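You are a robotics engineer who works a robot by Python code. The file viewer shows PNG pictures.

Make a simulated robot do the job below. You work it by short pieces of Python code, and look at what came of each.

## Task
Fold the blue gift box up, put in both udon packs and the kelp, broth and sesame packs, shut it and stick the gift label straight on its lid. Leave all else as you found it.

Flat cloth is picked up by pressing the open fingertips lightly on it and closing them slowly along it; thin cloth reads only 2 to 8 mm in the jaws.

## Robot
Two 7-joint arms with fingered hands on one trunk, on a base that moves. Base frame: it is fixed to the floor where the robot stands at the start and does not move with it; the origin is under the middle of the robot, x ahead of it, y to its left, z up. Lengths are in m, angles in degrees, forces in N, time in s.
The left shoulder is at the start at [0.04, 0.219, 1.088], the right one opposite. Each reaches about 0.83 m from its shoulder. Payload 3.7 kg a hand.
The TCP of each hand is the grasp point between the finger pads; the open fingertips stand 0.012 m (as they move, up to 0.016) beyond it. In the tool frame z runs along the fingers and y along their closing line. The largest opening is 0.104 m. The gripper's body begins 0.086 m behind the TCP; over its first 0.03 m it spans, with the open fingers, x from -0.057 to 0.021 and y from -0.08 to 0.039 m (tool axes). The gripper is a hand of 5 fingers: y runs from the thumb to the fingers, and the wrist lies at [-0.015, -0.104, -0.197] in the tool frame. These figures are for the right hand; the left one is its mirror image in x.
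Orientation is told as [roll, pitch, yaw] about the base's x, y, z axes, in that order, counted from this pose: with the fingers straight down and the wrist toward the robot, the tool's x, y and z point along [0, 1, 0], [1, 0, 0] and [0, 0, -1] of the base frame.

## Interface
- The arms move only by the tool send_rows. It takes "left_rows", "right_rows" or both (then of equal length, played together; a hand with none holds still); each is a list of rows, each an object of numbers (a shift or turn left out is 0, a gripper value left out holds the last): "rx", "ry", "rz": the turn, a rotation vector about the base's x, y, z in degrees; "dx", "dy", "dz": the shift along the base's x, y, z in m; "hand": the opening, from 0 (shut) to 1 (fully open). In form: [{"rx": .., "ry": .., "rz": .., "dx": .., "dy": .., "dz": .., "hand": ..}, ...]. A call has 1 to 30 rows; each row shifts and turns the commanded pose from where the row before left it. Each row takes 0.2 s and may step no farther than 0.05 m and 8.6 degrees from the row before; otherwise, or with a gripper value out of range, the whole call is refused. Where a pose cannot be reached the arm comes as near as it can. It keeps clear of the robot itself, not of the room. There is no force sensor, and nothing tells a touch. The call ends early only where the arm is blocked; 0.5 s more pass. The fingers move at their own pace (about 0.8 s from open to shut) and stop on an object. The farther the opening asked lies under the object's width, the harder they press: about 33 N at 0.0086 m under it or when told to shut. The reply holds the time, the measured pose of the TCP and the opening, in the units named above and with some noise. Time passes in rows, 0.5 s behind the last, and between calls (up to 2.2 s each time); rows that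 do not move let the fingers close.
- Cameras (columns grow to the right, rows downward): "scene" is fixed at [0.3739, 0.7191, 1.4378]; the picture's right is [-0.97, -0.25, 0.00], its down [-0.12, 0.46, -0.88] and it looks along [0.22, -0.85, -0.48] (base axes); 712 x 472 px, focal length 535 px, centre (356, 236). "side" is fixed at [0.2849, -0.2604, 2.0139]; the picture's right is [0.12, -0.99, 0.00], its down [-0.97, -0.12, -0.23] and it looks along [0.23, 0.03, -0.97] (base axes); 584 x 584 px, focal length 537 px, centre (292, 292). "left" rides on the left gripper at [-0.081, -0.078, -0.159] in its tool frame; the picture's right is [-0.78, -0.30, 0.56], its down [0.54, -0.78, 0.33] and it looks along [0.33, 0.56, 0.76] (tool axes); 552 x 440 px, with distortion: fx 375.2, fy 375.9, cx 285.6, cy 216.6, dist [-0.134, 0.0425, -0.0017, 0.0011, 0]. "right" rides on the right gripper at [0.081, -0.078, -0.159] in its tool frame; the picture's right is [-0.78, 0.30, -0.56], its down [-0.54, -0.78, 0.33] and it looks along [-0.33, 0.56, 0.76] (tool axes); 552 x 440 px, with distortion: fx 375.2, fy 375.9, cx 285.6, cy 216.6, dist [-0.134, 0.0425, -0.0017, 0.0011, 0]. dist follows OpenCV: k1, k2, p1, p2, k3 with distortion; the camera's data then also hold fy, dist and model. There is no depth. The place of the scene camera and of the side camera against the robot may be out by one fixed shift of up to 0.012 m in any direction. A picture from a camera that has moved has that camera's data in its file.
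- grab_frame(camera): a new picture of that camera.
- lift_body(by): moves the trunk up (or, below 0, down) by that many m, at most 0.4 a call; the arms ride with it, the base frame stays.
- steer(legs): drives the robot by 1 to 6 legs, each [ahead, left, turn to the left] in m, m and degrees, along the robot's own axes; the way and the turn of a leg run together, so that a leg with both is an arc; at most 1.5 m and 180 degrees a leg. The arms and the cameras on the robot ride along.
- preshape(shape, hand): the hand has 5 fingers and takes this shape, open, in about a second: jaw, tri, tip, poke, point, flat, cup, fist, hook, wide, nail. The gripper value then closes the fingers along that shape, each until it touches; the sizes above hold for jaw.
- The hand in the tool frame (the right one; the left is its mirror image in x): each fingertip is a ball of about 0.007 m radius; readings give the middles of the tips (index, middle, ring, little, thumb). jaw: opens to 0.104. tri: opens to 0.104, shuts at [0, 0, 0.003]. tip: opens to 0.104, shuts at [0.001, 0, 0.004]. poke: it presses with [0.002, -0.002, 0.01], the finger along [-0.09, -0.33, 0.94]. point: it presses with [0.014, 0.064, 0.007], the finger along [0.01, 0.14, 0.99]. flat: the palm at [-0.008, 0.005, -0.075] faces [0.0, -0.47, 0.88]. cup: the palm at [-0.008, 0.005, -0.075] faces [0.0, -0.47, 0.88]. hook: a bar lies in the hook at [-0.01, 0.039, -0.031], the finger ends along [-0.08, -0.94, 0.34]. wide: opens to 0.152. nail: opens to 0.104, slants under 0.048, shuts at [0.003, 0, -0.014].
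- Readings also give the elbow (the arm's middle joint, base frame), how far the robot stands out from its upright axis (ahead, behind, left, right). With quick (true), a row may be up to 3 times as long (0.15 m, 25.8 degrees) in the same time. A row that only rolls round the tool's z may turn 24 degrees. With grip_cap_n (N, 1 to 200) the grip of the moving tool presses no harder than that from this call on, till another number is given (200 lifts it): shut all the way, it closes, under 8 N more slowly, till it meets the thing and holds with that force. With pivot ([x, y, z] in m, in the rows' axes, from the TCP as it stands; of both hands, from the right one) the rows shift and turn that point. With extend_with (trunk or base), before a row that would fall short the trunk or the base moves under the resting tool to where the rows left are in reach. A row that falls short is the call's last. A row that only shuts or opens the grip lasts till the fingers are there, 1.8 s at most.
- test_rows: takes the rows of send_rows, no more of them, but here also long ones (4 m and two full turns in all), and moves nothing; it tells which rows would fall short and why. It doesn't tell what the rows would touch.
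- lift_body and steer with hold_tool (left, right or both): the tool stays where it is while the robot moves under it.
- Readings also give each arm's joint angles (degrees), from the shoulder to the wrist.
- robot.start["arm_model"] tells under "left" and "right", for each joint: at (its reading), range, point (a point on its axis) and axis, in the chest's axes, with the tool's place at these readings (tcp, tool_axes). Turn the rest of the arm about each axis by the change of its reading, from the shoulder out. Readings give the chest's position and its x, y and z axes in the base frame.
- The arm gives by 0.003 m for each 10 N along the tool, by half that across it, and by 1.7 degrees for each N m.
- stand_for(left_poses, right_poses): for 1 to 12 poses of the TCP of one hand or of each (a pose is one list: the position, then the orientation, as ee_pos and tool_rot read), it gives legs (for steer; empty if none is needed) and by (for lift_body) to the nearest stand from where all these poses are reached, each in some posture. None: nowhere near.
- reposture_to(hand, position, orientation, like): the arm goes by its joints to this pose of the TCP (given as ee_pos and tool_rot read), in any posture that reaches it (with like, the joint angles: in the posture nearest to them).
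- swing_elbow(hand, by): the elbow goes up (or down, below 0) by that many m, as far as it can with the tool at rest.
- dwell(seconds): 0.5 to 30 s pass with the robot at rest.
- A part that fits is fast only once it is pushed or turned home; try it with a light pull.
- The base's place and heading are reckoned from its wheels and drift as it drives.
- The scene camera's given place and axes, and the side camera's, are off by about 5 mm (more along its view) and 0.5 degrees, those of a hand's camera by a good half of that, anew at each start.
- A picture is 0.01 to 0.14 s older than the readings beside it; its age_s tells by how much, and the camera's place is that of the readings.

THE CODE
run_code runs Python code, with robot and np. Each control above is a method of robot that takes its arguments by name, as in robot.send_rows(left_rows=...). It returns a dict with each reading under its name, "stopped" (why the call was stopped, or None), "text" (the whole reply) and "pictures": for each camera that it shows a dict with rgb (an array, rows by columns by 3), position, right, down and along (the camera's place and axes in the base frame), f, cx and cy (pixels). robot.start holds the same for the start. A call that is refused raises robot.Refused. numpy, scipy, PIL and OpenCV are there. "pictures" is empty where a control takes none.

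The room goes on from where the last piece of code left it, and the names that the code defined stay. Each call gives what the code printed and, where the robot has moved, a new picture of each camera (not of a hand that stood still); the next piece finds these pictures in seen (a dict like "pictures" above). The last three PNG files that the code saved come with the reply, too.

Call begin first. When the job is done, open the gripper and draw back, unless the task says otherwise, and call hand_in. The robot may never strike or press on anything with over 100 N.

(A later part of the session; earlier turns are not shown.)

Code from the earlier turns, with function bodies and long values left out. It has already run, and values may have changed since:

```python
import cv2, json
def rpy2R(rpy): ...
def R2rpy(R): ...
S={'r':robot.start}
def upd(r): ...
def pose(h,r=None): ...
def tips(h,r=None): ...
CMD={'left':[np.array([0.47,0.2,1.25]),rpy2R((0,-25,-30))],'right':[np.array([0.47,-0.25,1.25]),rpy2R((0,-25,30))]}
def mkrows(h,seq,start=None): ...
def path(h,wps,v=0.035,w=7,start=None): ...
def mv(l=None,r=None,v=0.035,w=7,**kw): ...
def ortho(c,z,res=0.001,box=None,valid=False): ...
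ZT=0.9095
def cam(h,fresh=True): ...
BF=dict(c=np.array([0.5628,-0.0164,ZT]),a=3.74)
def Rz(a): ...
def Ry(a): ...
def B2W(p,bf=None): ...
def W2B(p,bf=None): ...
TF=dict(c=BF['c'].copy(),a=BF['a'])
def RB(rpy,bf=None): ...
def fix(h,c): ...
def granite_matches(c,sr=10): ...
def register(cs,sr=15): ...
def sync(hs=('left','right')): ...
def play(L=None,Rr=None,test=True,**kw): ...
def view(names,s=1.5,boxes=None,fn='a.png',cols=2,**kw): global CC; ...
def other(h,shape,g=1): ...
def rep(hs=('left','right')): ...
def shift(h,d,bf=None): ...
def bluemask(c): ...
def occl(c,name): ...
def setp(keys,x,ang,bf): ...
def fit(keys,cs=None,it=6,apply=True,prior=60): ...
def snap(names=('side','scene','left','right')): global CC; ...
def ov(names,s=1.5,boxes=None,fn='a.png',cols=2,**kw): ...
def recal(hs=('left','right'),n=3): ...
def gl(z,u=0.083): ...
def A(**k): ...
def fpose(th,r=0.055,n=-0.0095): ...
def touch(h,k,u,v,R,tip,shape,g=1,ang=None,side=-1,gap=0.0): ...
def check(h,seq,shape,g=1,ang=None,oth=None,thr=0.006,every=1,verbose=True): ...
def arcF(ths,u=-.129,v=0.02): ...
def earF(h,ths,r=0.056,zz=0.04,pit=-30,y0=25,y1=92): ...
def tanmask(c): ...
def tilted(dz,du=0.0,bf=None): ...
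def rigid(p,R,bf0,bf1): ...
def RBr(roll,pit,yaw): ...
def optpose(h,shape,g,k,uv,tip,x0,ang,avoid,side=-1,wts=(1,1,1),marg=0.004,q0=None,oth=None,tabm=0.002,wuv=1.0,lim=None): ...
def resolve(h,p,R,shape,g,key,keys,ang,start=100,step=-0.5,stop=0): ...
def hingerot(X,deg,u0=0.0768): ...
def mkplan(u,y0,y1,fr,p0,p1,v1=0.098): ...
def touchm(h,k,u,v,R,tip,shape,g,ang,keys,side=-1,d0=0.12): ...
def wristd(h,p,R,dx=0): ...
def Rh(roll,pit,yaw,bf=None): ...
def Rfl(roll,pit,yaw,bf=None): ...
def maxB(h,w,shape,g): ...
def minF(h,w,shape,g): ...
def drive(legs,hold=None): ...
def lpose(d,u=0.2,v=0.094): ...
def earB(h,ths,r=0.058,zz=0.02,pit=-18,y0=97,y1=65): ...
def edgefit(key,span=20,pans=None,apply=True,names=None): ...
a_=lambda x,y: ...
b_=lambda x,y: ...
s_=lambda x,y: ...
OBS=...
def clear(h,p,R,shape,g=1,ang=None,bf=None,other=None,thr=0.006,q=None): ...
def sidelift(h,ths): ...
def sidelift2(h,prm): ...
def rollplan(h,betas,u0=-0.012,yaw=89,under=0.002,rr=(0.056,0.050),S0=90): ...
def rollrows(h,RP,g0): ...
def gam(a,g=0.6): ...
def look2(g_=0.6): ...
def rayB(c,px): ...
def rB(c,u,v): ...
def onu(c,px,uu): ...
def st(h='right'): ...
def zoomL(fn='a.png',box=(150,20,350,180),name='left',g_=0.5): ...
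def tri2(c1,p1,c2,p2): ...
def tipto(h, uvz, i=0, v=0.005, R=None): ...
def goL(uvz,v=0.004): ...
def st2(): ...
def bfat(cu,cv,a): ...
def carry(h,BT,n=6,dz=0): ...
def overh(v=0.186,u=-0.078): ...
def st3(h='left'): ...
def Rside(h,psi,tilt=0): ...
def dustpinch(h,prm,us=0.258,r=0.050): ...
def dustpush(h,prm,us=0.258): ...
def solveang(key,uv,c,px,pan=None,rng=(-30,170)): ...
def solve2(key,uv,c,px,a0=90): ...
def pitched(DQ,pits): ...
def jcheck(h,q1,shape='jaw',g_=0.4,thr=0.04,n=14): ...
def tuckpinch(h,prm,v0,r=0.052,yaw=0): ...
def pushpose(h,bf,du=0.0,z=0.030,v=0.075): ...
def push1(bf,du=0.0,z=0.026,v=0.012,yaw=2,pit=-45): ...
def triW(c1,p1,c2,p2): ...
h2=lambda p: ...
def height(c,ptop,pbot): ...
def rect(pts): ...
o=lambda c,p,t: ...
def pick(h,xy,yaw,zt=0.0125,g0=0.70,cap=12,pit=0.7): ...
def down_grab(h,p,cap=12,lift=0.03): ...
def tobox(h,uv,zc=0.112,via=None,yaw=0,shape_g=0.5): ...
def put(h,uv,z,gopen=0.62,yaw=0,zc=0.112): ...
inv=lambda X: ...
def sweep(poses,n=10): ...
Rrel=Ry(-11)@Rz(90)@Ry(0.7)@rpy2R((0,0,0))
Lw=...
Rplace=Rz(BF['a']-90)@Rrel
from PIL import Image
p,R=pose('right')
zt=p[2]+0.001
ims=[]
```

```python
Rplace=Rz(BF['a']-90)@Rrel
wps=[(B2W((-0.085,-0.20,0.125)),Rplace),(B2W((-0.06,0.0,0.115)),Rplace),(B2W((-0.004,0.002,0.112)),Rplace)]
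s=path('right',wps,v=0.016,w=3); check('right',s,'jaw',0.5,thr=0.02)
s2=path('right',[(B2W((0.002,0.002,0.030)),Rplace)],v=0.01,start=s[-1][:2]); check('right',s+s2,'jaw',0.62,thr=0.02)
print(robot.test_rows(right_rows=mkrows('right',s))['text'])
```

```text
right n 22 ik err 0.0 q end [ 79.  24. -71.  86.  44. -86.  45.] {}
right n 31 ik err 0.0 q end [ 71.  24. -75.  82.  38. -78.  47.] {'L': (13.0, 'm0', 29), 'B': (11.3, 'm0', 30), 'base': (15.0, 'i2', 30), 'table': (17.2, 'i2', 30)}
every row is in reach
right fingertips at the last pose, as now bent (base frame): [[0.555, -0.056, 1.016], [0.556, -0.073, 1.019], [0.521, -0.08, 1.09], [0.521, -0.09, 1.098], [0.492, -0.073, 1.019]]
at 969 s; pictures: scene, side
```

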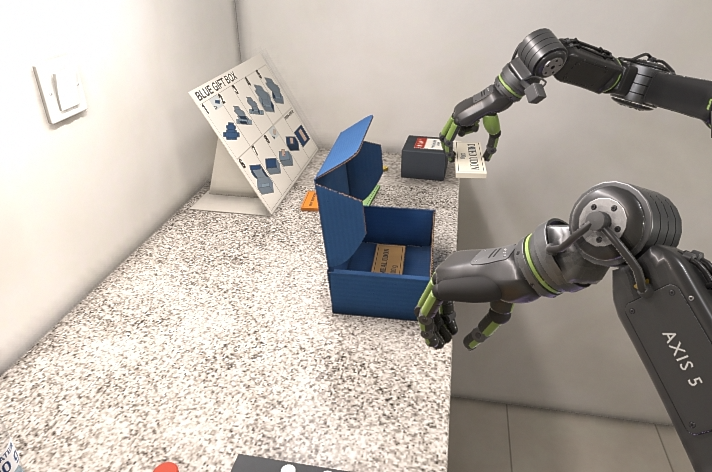

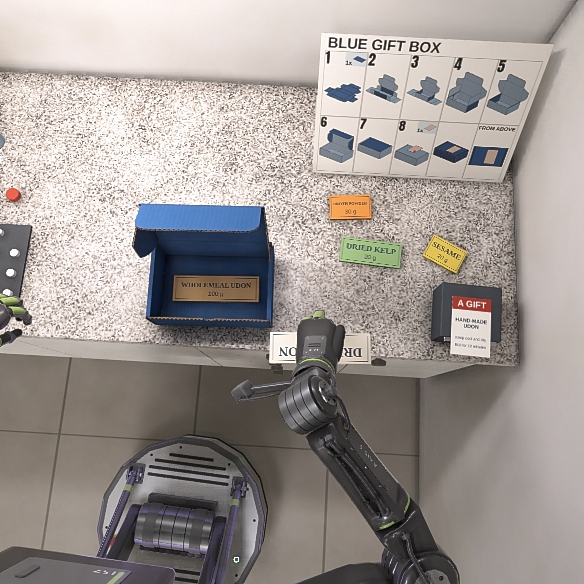

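```python
play(Rr=s)
mv(r=[(B2W((0.002,0.002,0.06)),None)],v=0.012); rep(['right'])
```

```text
right err [0.1 1.  0.5] tipz [ 54.5  57.1 129.1 137.4  58.6] w 0.0483
at 976 s; pictures: scene, right, side
```

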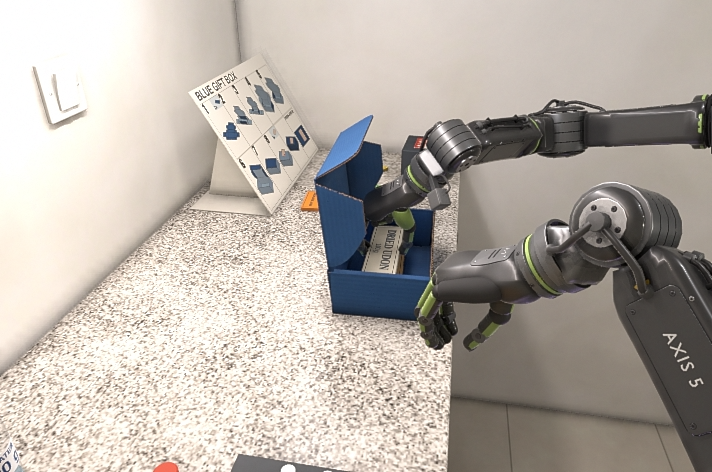

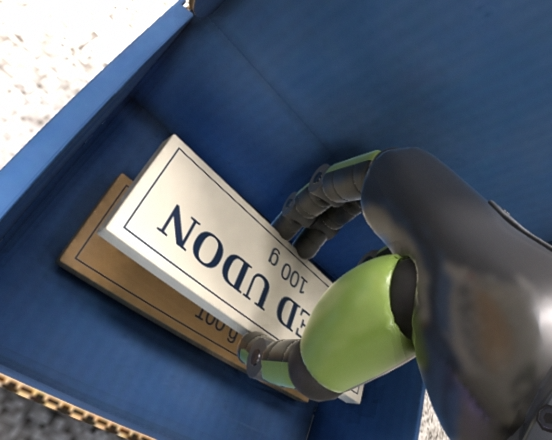

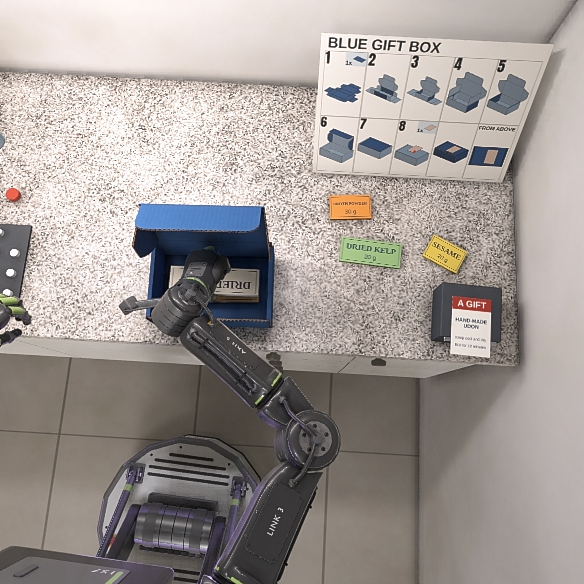

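```python
put('right',(0.002,0.002),0.0295,gopen=0.62)
```

```text
e [-0.3  1.3 -0.3]
   right err [-1.5  0.   0.4] tipz [ 24.2  26.8  98.8 107.1  27.7] w 0.0484
   right err [-2.1 -0.1 -0. ] tipz [24.  27.3 90.3 97.1 27.3] w 0.0654
at 982 s; pictures: scene, right, side
```

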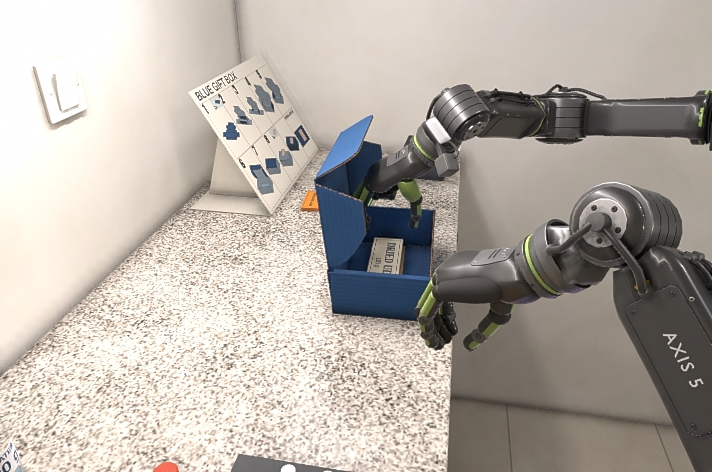

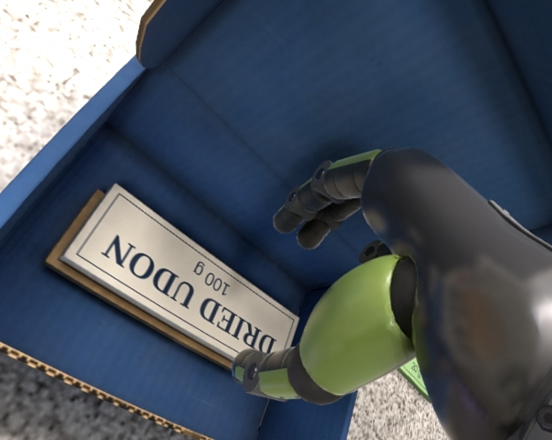

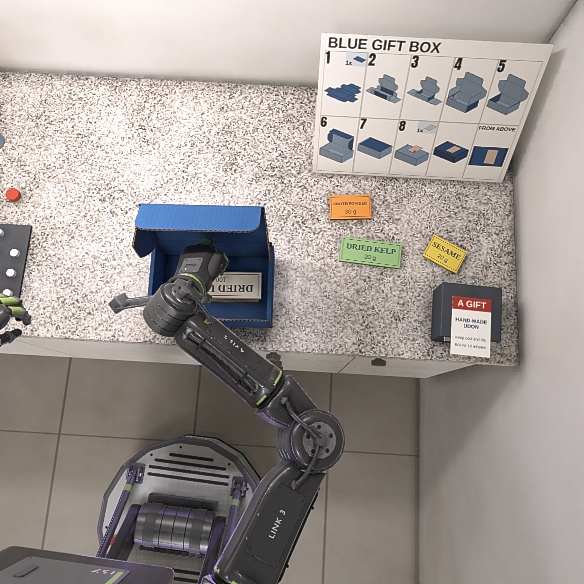

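```python
wps=[(B2W((-0.06,-0.01,0.125)),None),(B2W((-0.07,-0.22,0.125)),RB((0,-3,0))),(np.array([0.50,-0.38,1.05]),rpy2R((0,0,3)))]
s=path('right',wps,v=0.03,w=5); check('right',s,'jaw',0.62,thr=0.02); play(Rr=s)
sweep([(0.02,0.0,0)])
```

```text
right n 13 ik err 0.0 q end [ 72.  63. -56.  81.  72. -69.  12.] {}
{}
at 986 s; pictures: scene, right, side
```

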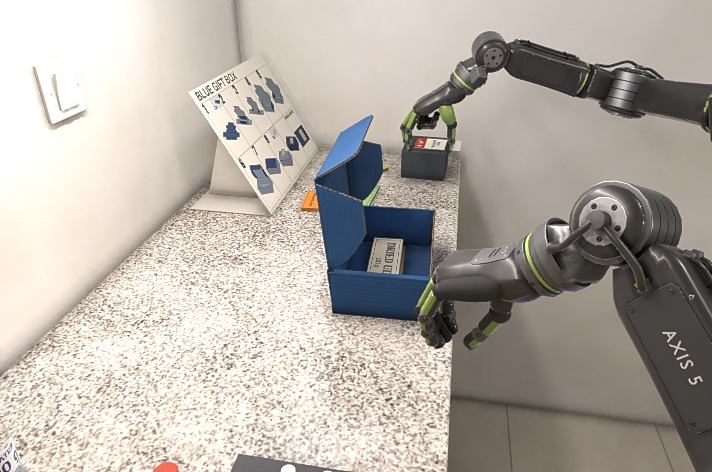

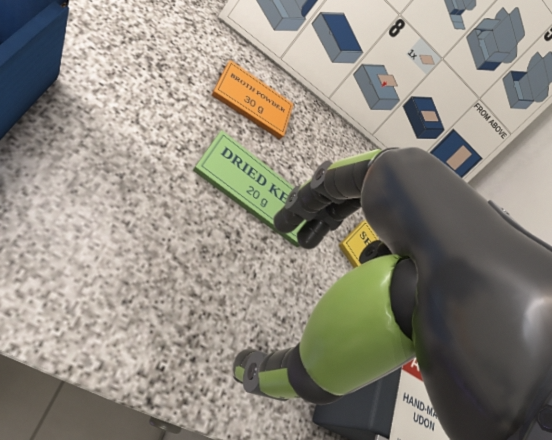

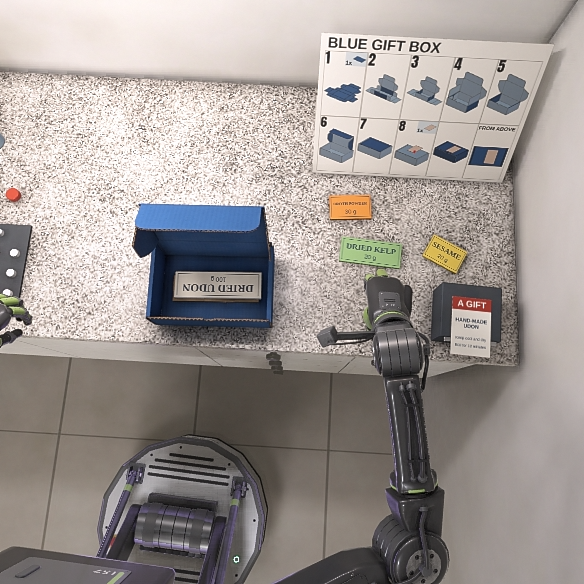

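```python
drive([[0.104,-0.03,0]])
print(BF['c'],BF['a'])
snap()
im1=ortho(CC['side'],ZT+0.009,0.0005,(0.58,0.82,-0.63,-0.25)); im2=ortho(CC['right'],ZT+0.009,0.0005,(0.58,0.82,-0.63,-0.25))
Image.fromarray(np.vstack([im1,im2])).save('a.png')
```

```text
base [0.0298, 0.0077, 0.3] None
n 229 res mm 0.3 x [-0.0012  0.0032  0.0072]
shift at box mm [-0.2  3.4  0. ]
[ 0.5284 -0.0659  0.9095] 6.535148005690267
at 989 s; pictures: scene, right, left, side, a.png
```

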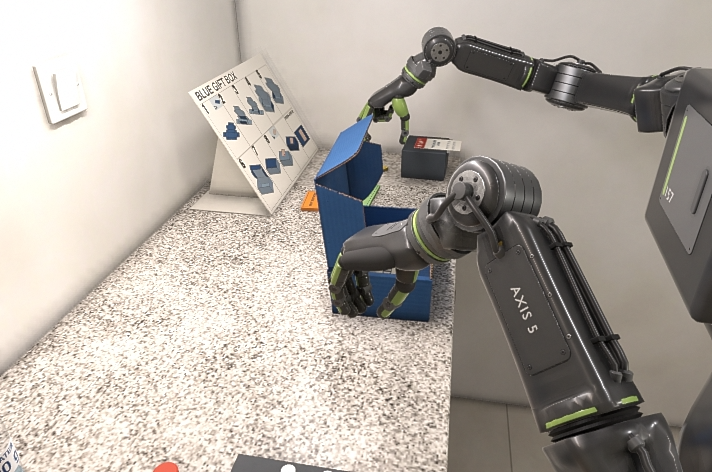

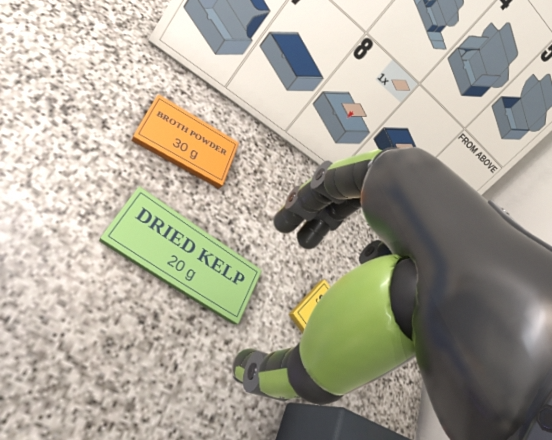

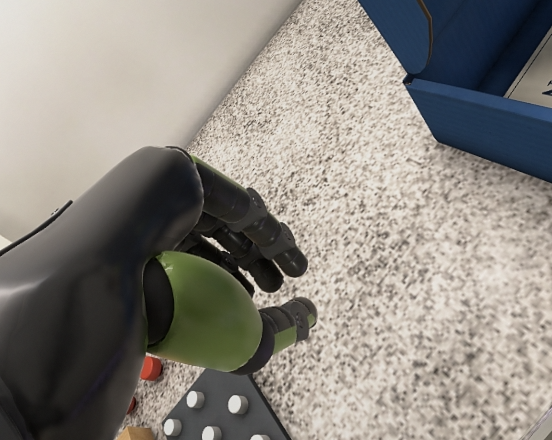

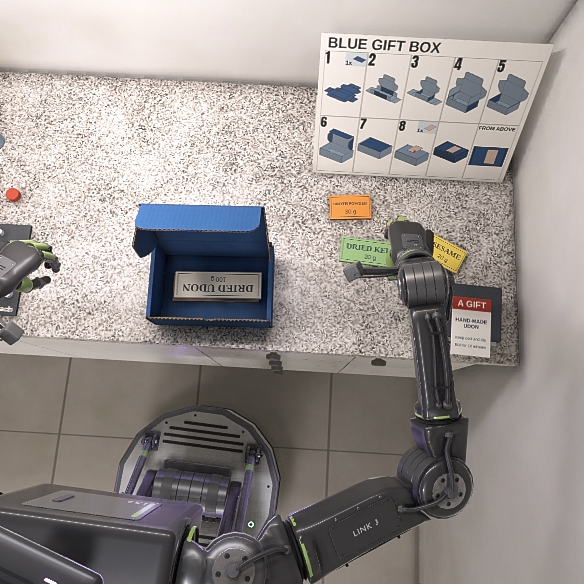

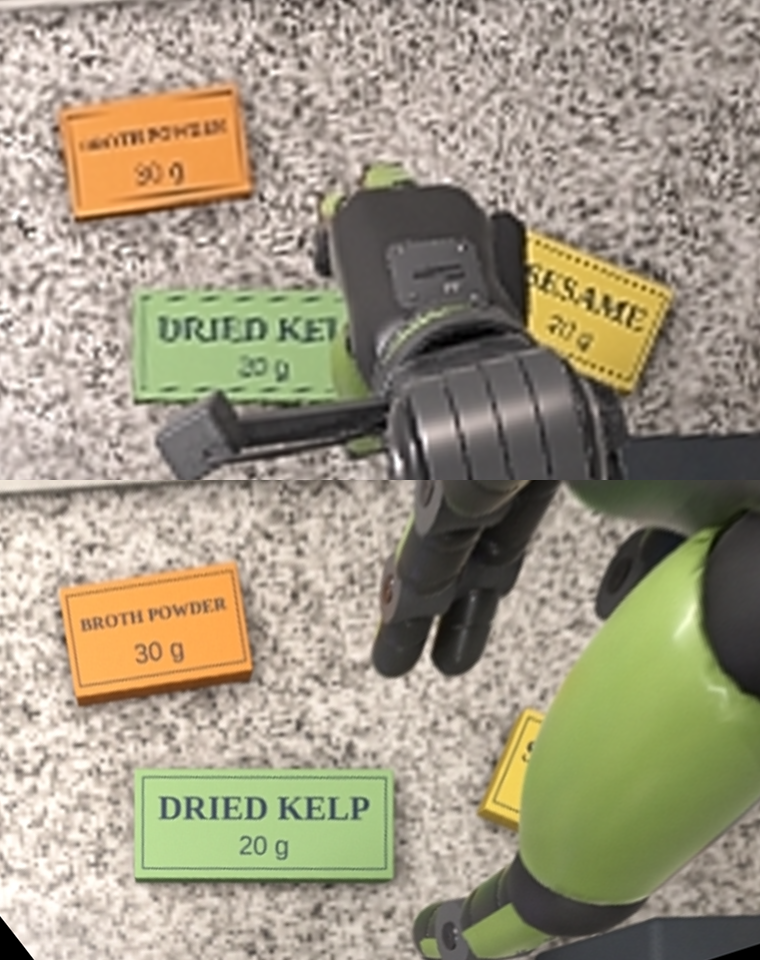

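```python
print(CC['right']['position'])
pk,Rk=pick('right',(0.648,-0.382),0.3,zt=0.0112,g0=0.68)
rep(['right'])
c=cam('right')
Image.fromarray(cv2.resize(c['rgb'],None,fx=2,fy=2,interpolation=cv2.INTER_CUBIC)).save('a.png')
```

```text
[ 0.5265 -0.331   1.2072]
right n 6 ik err 0.0 q end [ 64.  53. -60.  71.  63. -57.  16.] {'!packsR': (-0.3, 'm2', 5)}
   right err [-1.1 -0.4  1. ] tipz [21.7 22.4 82.5 88.8 24.5] w 0.071
at 991 s; pictures: scene, right, side, a.png
```

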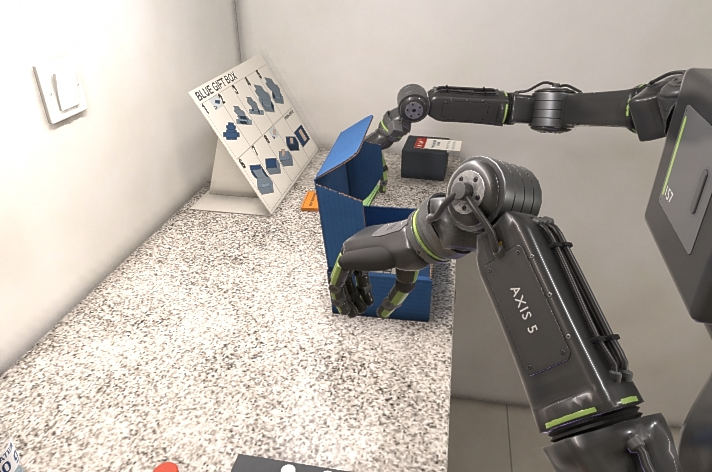

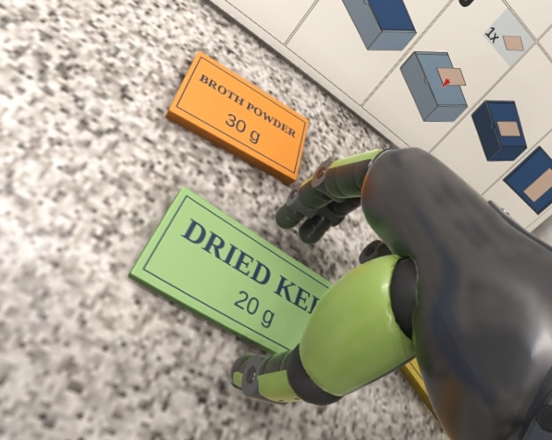

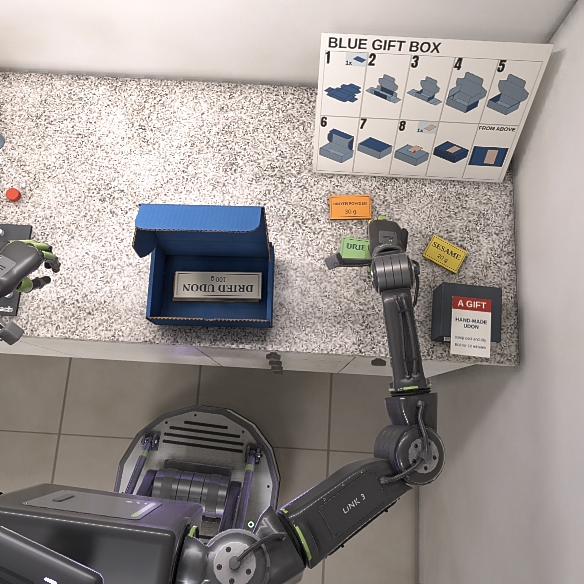

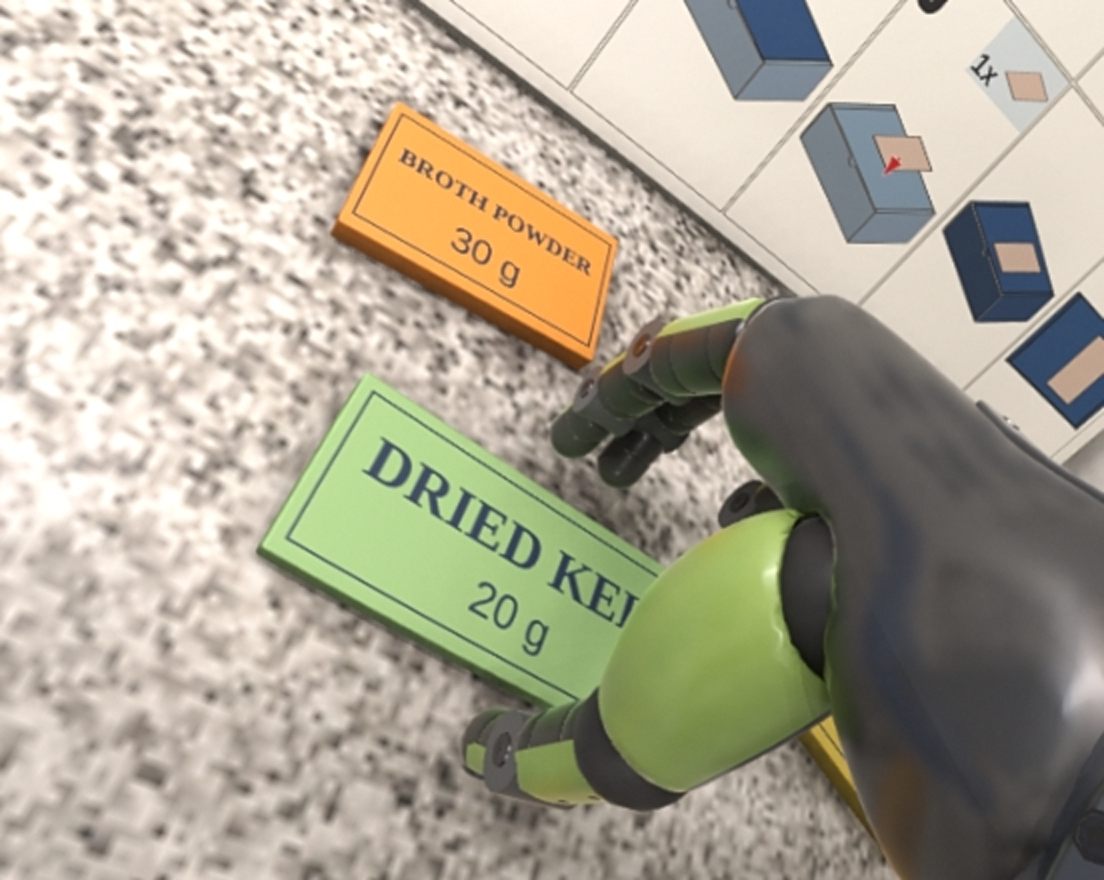

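```python
Rk=Rz(0.3)@Ry(-1.0)@rpy2R((0,0,0))
mv(r=[(pk+[0.0008,0,0.008],Rk)],v=0.006); upd(robot.dwell(seconds=0.5)); rep(['right'])
down_grab('right',pk+[0.0008,0,0.0],cap=12,lift=0.03)
```

```text
right err [-1.2 -1.4  1.1] tipz [16.1 16.8 75.4 81.7 16.3] w 0.071
   right err [-1.2 -0.8  3. ] tipz [ 8.7  9.5 68.2 74.5  8.4] w 0.0716
   right err [-2.5 -1.3  2. ] tipz [ 8.4  8.8 71.3 76.9  8.9] w 0.048
   right err [-1.7 -1.3  1. ] tipz [ 37.4  37.8 104.9 111.5  37.7] w 0.0466
at 996 s; pictures: scene, right, side
```

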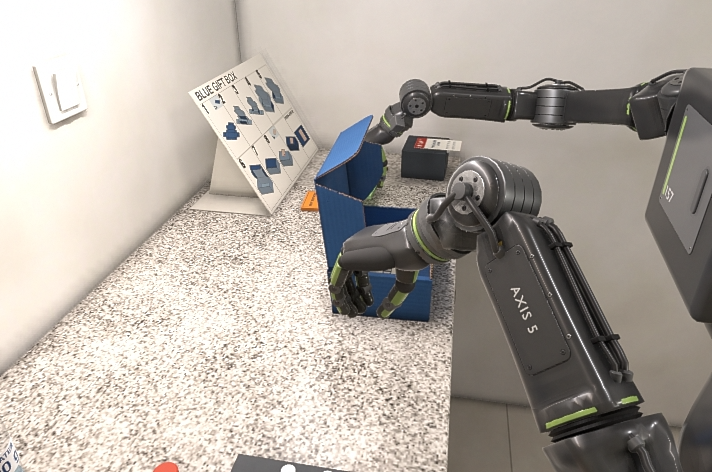

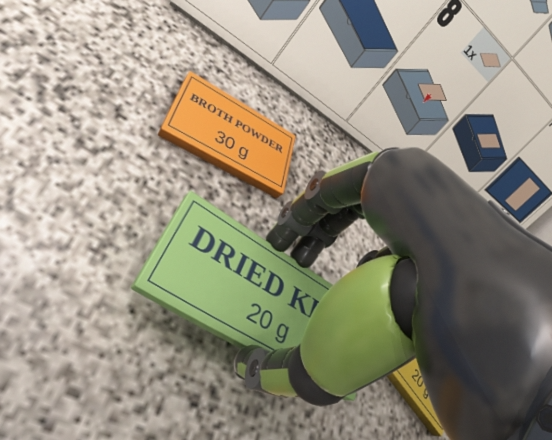

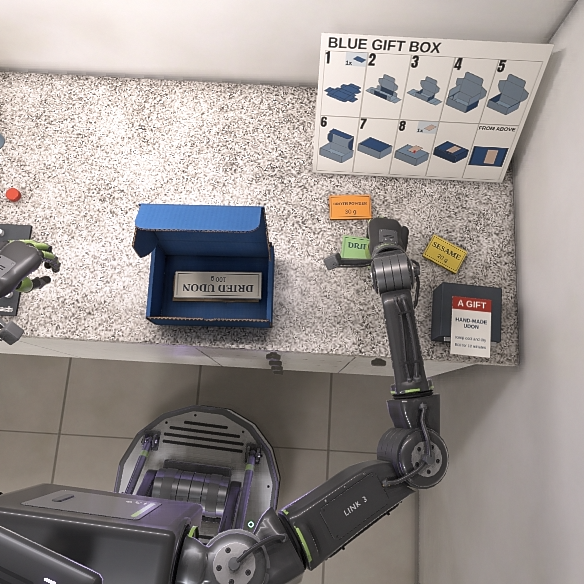

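```python
for i in range(3):
    r=upd(robot.dwell(seconds=1.0)); print(r['right_gripper_width'], r['right_fingertips'][:2], r['right_fingertips'][4])
c=cam('right')
Image.fromarray(cv2.resize(c['rgb'][150:430,100:400],None,fx=3.5,fy=3.5,interpolation=cv2.INTER_CUBIC)).save('a.png')
```

```text
0.0466 [[0.0082, 0.0262, 0.0042], [-0.0091, 0.0258, 0.0038]] [-0.0007, -0.0373, 0.0027]
0.0466 [[0.0082, 0.0262, 0.0042], [-0.0091, 0.0258, 0.0038]] [-0.0007, -0.0373, 0.0027]
0.0466 [[0.0082, 0.0262, 0.0042], [-0.0091, 0.0258, 0.0038]] [-0.0013, -0.0382, 0.0029]
at 999 s; pictures: scene, side, a.png
```

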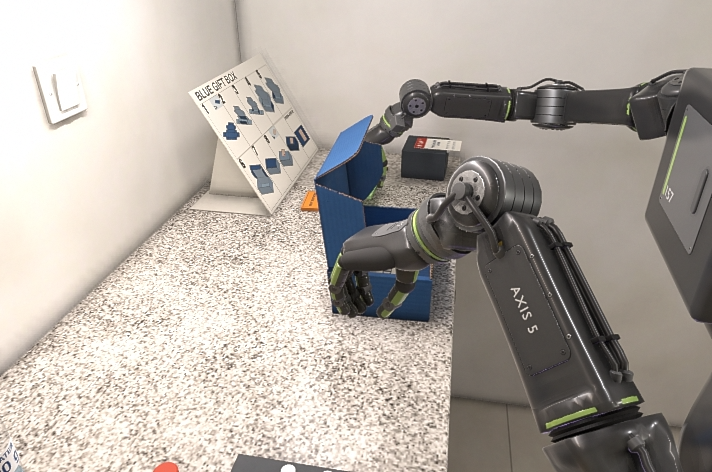

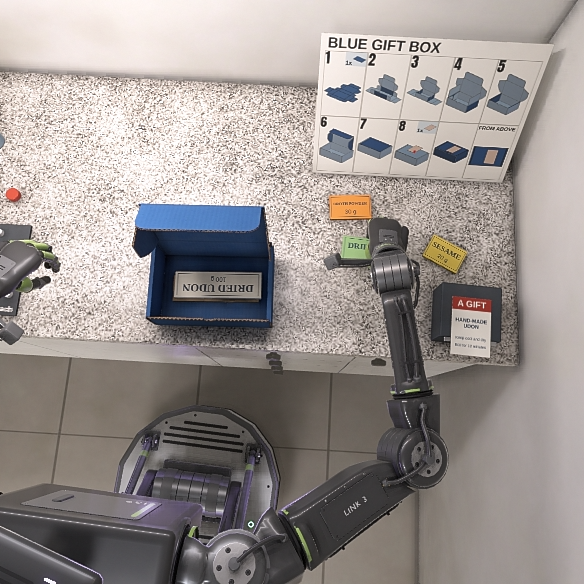

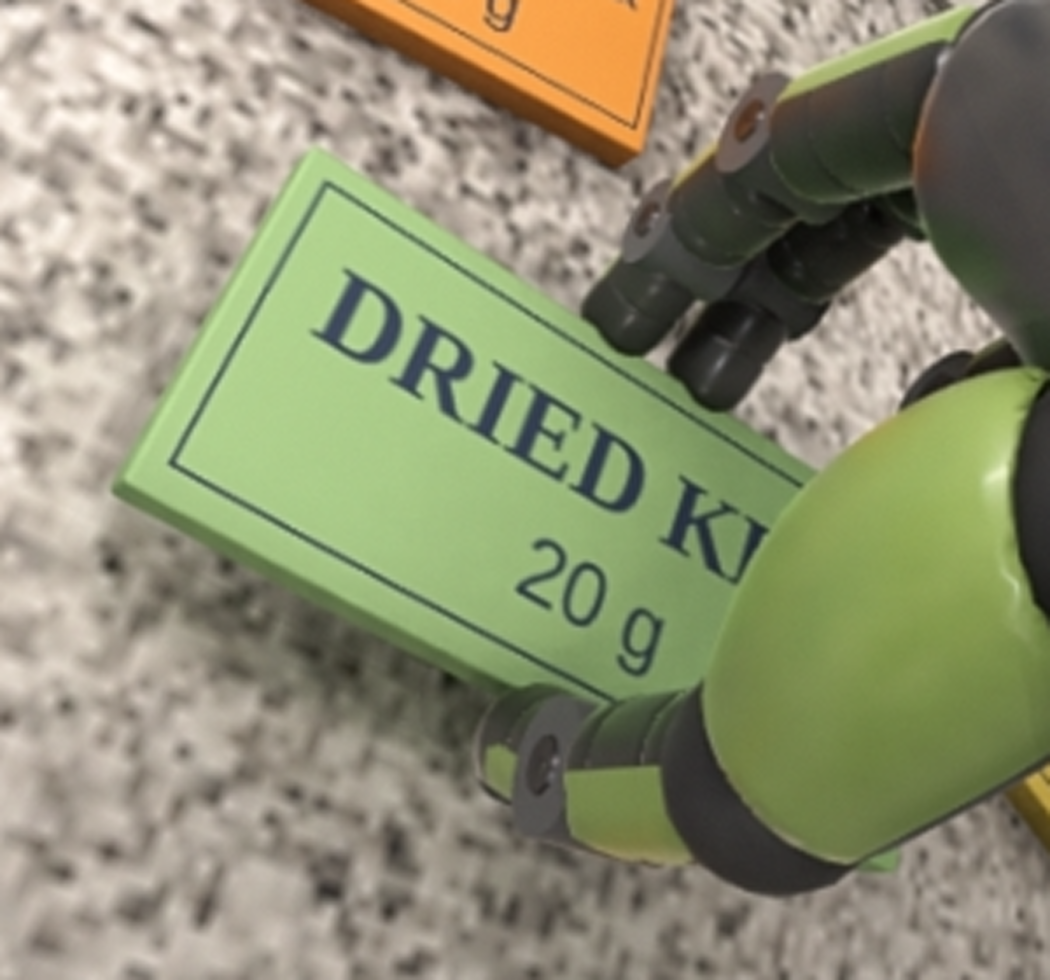

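```python
def tobox2(h,uv,Rend,zc=0.112,v=0.018):
    p0=CMD[h][0]
    wps=[(np.array([p0[0],p0[1],ZT+0.07]),None),(B2W((-0.02,-0.26,zc)),Ry(-3)@Rend),(B2W((-0.06,-0.19,zc)),Ry(-5)@Rend),(B2W((-0.055,uv[1]-0.02,zc)),Ry(-5)@Rend),(B2W((uv[0]-0.004,uv[1],zc)),Rend)]
    s=path(h,wps,v=v,w=3); check(h,s,'jaw',0.5,thr=0.02)
    return s
Rk2=Rz(BF['a'])@Ry(-1.0)@rpy2R((0,0,0))
s=tobox2('right',(0.004,0.0),Rk2)
print(robot.test_rows(right_rows=mkrows('right',s[:30]))['text'])
print(other.__doc__, S['r']['left_ee_pos'])
```

```text
right n 29 ik err 0.0 q end [ 70.  32. -65. 112.  44. -93.  62.] {'Sr': (19.3, 'th2', 18), 'Dr': (17.2, 'm0', 19), 'F': (19.0, 'th2', 25)}
every row is in reach
right fingertips at the last pose, as now bent (base frame): [[0.553, -0.056, 1.019], [0.555, -0.073, 1.019], [0.526, -0.092, 1.088], [0.526, -0.104, 1.093], [0.49, -0.072, 1.018]]
None [0.4846, 0.2201, 1.0585]
at 999 s; pictures: scene, side
```

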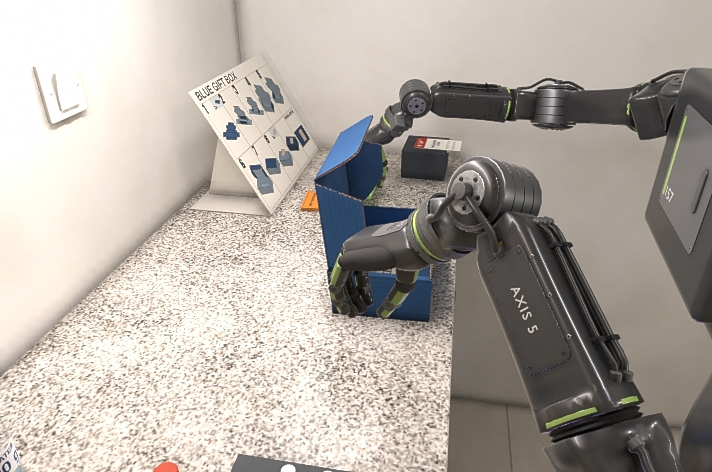

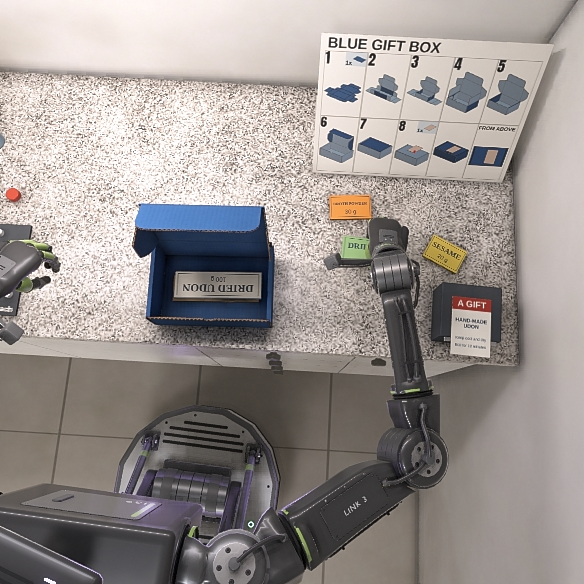

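```python
play(Rr=s)
mv(r=[(B2W((0.004,0.0,0.065)),None)],v=0.012); upd(robot.dwell(seconds=0.5)); rep(['right'])
snap(('side','scene','right'))
p=BF['c']
ims=[ortho(CC[n],ZT+0.029,0.0005,(p[0]-0.07,p[0]+0.07,p[1]-0.13,p[1]+0.13)) for n in ('side','right','scene')]
Image.fromarray(cv2.resize(np.vstack(ims),None,fx=1.4,fy=1.4,interpolation=cv2.INTER_CUBIC)).save('a.png')
```

```text
right err [-0.7 -1.4 -0. ] tipz [ 61.3  61.7 130.9 135.4  61.4] w 0.0464
at 1008 s; pictures: scene, right, side, a.png
```

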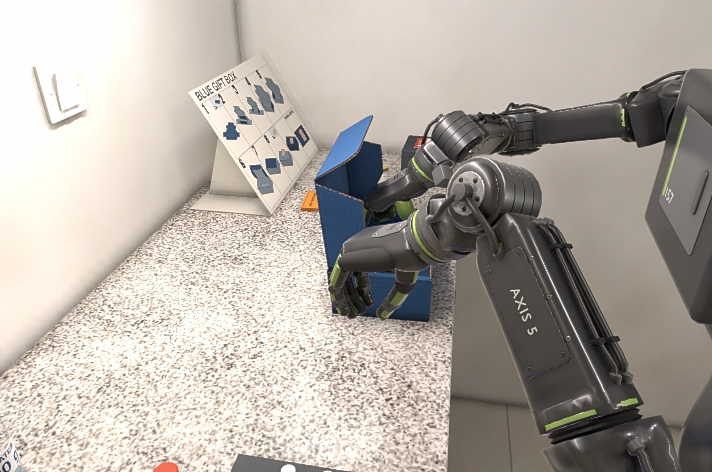

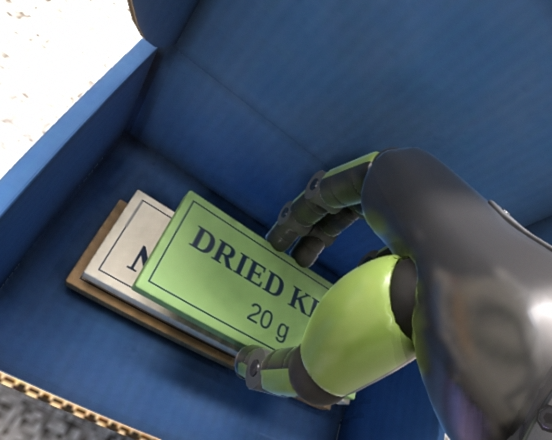

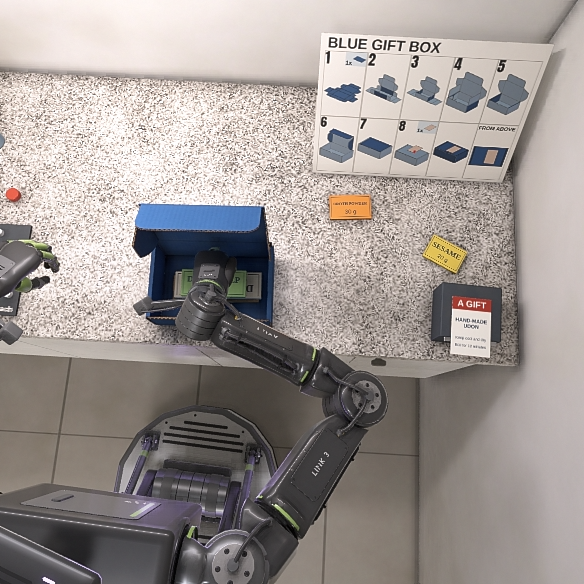

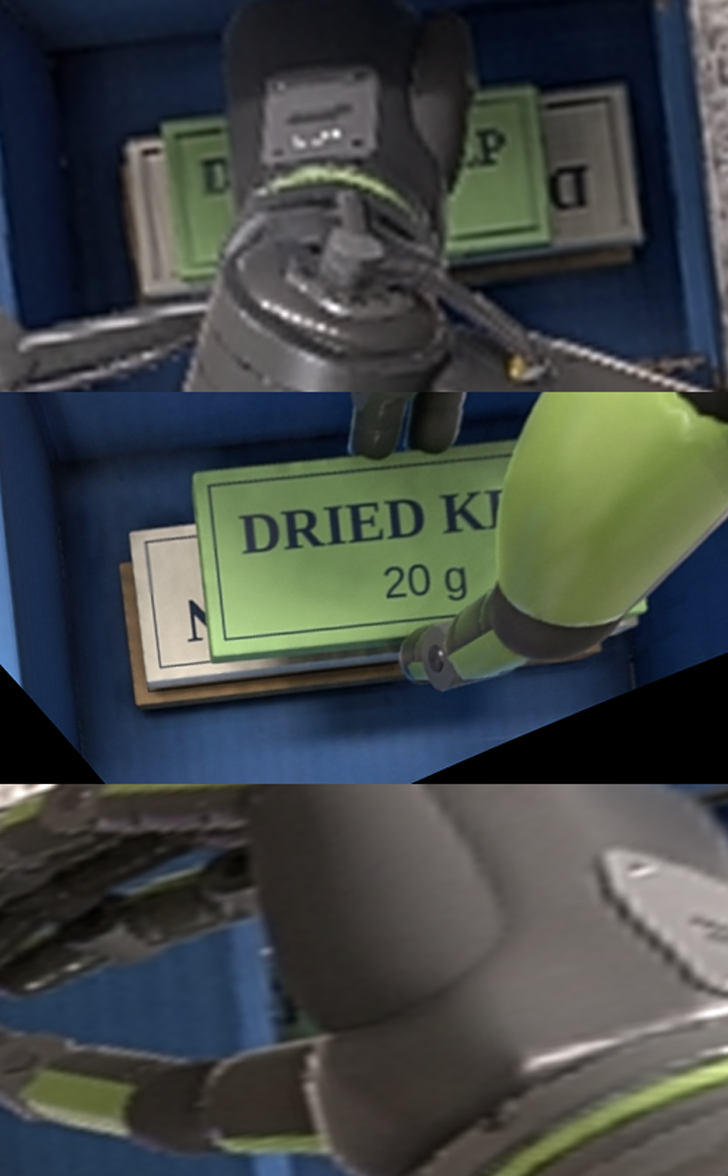

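```python
put('right',(0.005,-0.005),0.0425,gopen=0.66)
```

```text
e [ 0.  -0.1 -0.2]
   right err [-0.2 -0.2  0.8] tipz [ 39.8  40.2 109.4 113.9  39.9] w 0.0464
   right err [-0.2 -0.2  1.1] tipz [ 39.9  41.3  99.6 105.5  39.6] w 0.0707
at 1014 s; pictures: scene, right, side
```

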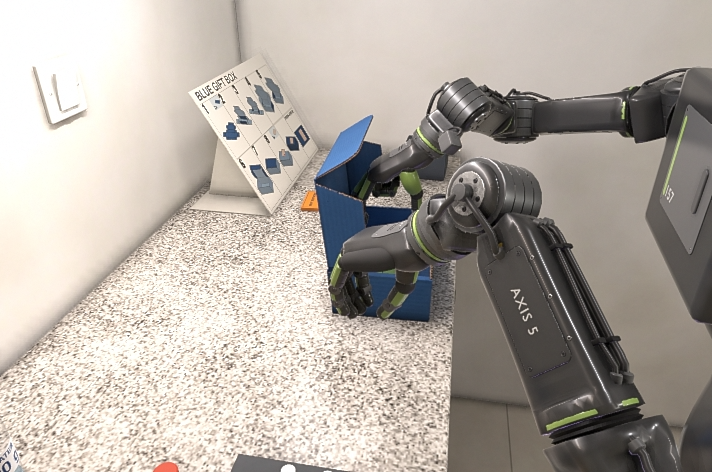

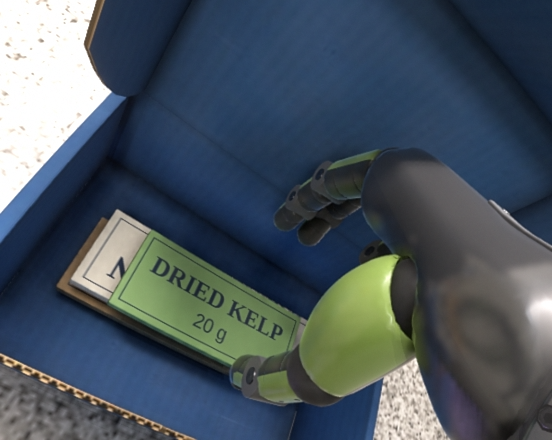

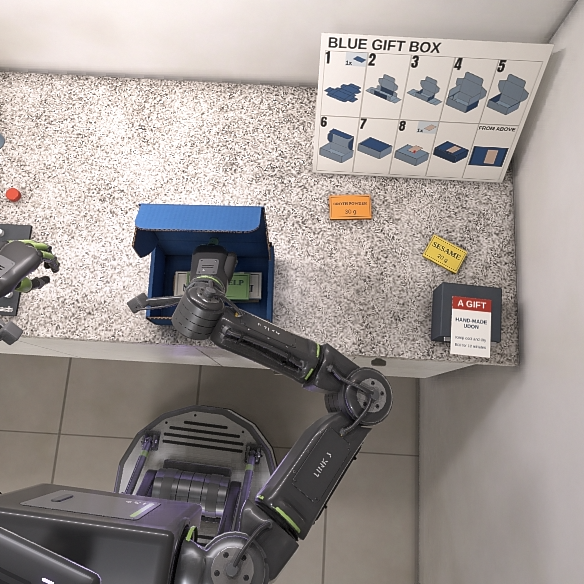

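```python
print(OBS)
def outbox(h):
    return [(B2W((-0.055,W2B(CMD[h][0])[1]-0.01,0.118)),None),(B2W((-0.06,-0.20,0.118)),None)]
Rb=Rz(8.7)@Ry(-1.0)@rpy2R((0,0,0)); pb=np.array([0.7455,-0.328,ZT+0.0112])
wps=outbox('right')+[(np.array([0.60,-0.33,ZT+0.09]),Rb),(pb+[-0.02,0,0.045],Rb),(pb+[0,0,0.018],Rb)]
s=path('right',wps,v=0.03,w=4); check('right',s,'jaw',0.66,thr=0.04)
print(robot.test_rows(right_rows=mkrows('right',s))['text'])
```

```text
{'dispenser': ((0.43, -0.65, 0.9), (0.59, -0.525, 0.992)), 'packsR': ((0.53, -0.6, 0.9), (0.79, -0.29, 0.924)), 'card': ((0.8, -0.7, 0.9), (1.03, -0.235, 1.17)), 'wallR': ((-1, -0.9, 0), (2, -0.675, 2)), 'wallB': ((0.99, -1, 0), (1.2, 2, 2)), 'salt': ((0.41, 0.335, 0.9), (0.625, 0.475, 0.94)), 'caps': ((0.66, 0.385, 0.9), (0.72, 0.6, 0.935)), 'rack': ((0.38, 0.485, 0.9), (0.63, 0.9, 1.02)), 'udonL': ((0.775, 0.325, 0.9), (0.965, 0.43, 0.924)), 'bottle': ((np.float64(0.7887322568654392), np.float64(0.44400107534666755), 0.9), (np.float64(0.8267322568654393), 0.9, 1.12)), 'sign': ((0.84, 0.495, 0.9), (1.0, 0.9, 1.2)), 'wallL': ((-1, 0.93, 0), (2, 1.5, 2))}
right n 21 ik err 0.0 q end [ 74.  28. -57.  31.  68. -53. -12.] {'F': (24.6, 'th2', 0), 'Sr': (26.8, 'i2', 5), 'Rr': (26.1, 'i2', 5), 'Ir': (26.1, 'i2', 5), 'Dr': (14.2, 'm0', 5), 'eFr': (35.2, 'i2', 5), '!card': (-9.0, 'm0', 20), 'table': (17.5, 'th2', 20), '!packsR': (3.0, 'th2', 20)}
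every row is in reach
right fingertips at the last pose, as now bent (base frame): [[0.784, -0.314, 0.936], [0.788, -0.331, 0.936], [0.741, -0.354, 0.995], [0.741, -0.365, 1.001], [0.703, -0.335, 0.935]]
at 1014 s; pictures: scene, side
```

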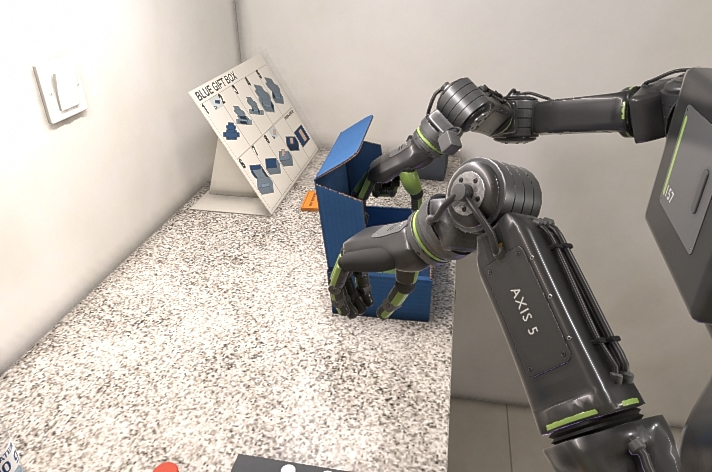

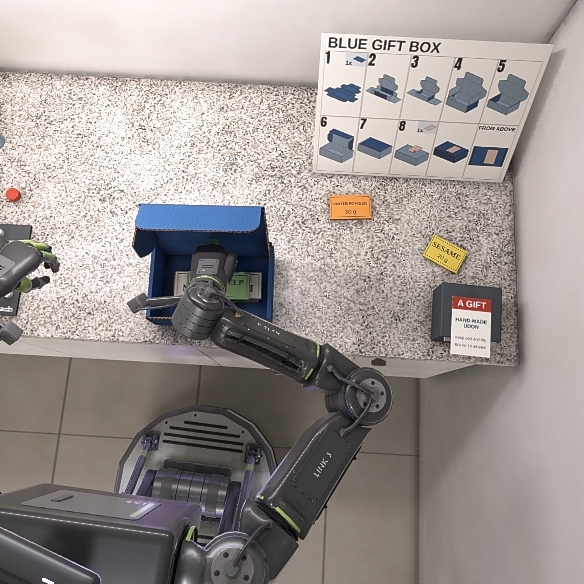

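```python
play(Rr=s); upd(robot.dwell(seconds=0.5)); rep(['right'])
c=cam('right'); p=pose('right')[0]
im=ortho(c,ZT+0.0095,0.00025,(p[0]-0.07,p[0]+0.09,p[1]-0.08,p[1]+0.08)).copy()
for t in tips('right'):
    cv2.circle(im,(int((p[1]+0.08-t[1])/0.00025),int((p[0]+0.09-t[0])/0.00025)),28,(255,0,0),1)
cv2.drawMarker(im,(320,360),(0,0,255),cv2.MARKER_CROSS,20,1)
Image.fromarray(im).save('a.png'); print(p)
```

```text
right err [-0.1 -0.3  0.2] tipz [25.3 26.7 85.2 91.2 25.3] w 0.0708
[ 0.7454 -0.3283  0.9389]
at 1020 s; pictures: scene, right, side, a.png
```

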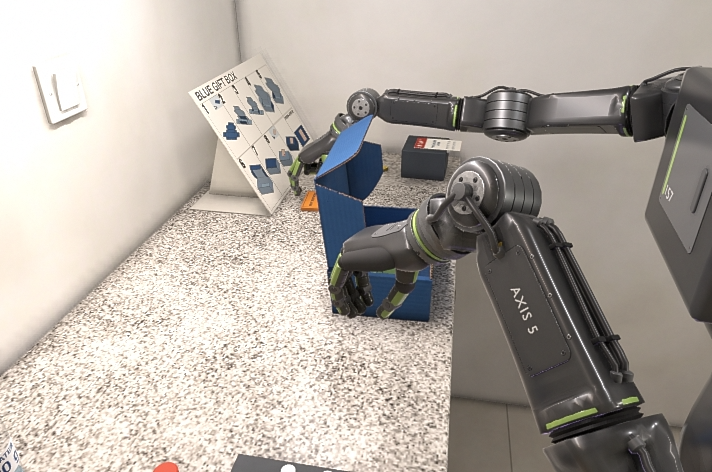

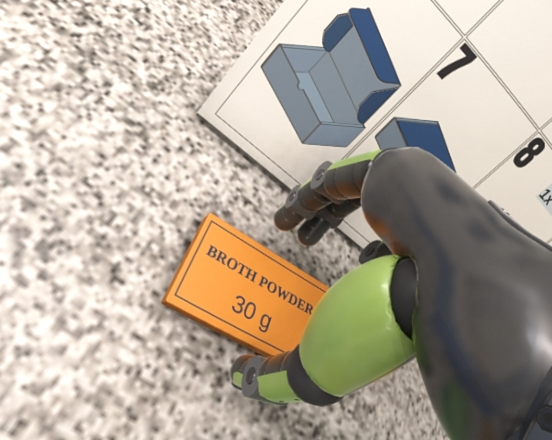

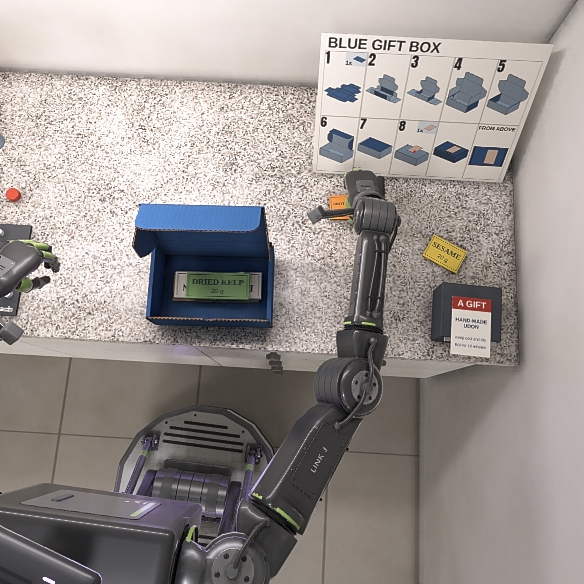

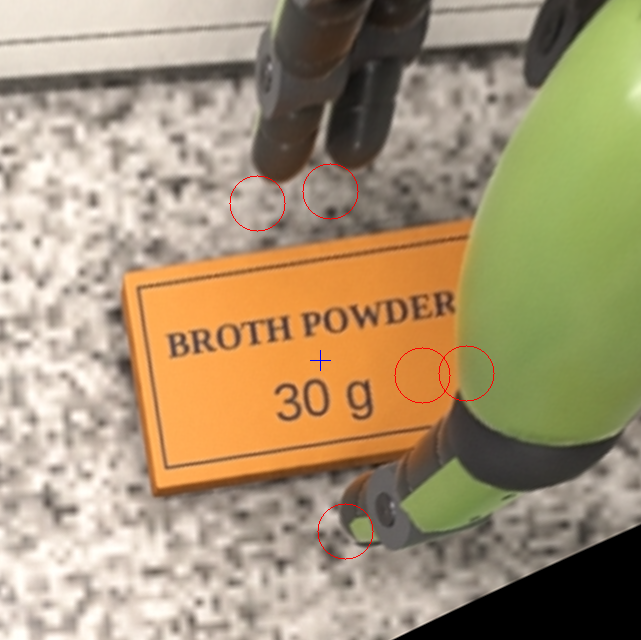

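```python
down_grab('right',pb+[0.002,0.0005,0.0],cap=12,lift=0.03)
print(S['r']['right_fingertips'])
```

```text
right err [-0.5 -1.1  1.5] tipz [ 8.6 10.  68.3 74.2  8.3] w 0.0707
   right err [-0.4 -0.6  1. ] tipz [ 8.7  8.1 67.8 73.8  8.7] w 0.0519
   right err [-0.8 -0.8  1. ] tipz [ 38.4  38.9 106.4 111.5  38.2] w 0.0476
[[0.0082, 0.0275, 0.0041], [-0.0085, 0.028, 0.0037], [-0.0252, -0.0064, -0.0645], [-0.036, -0.0064, -0.0696], [0.0003, -0.0364, 0.0031]]
at 1023 s; pictures: scene, right, side
```

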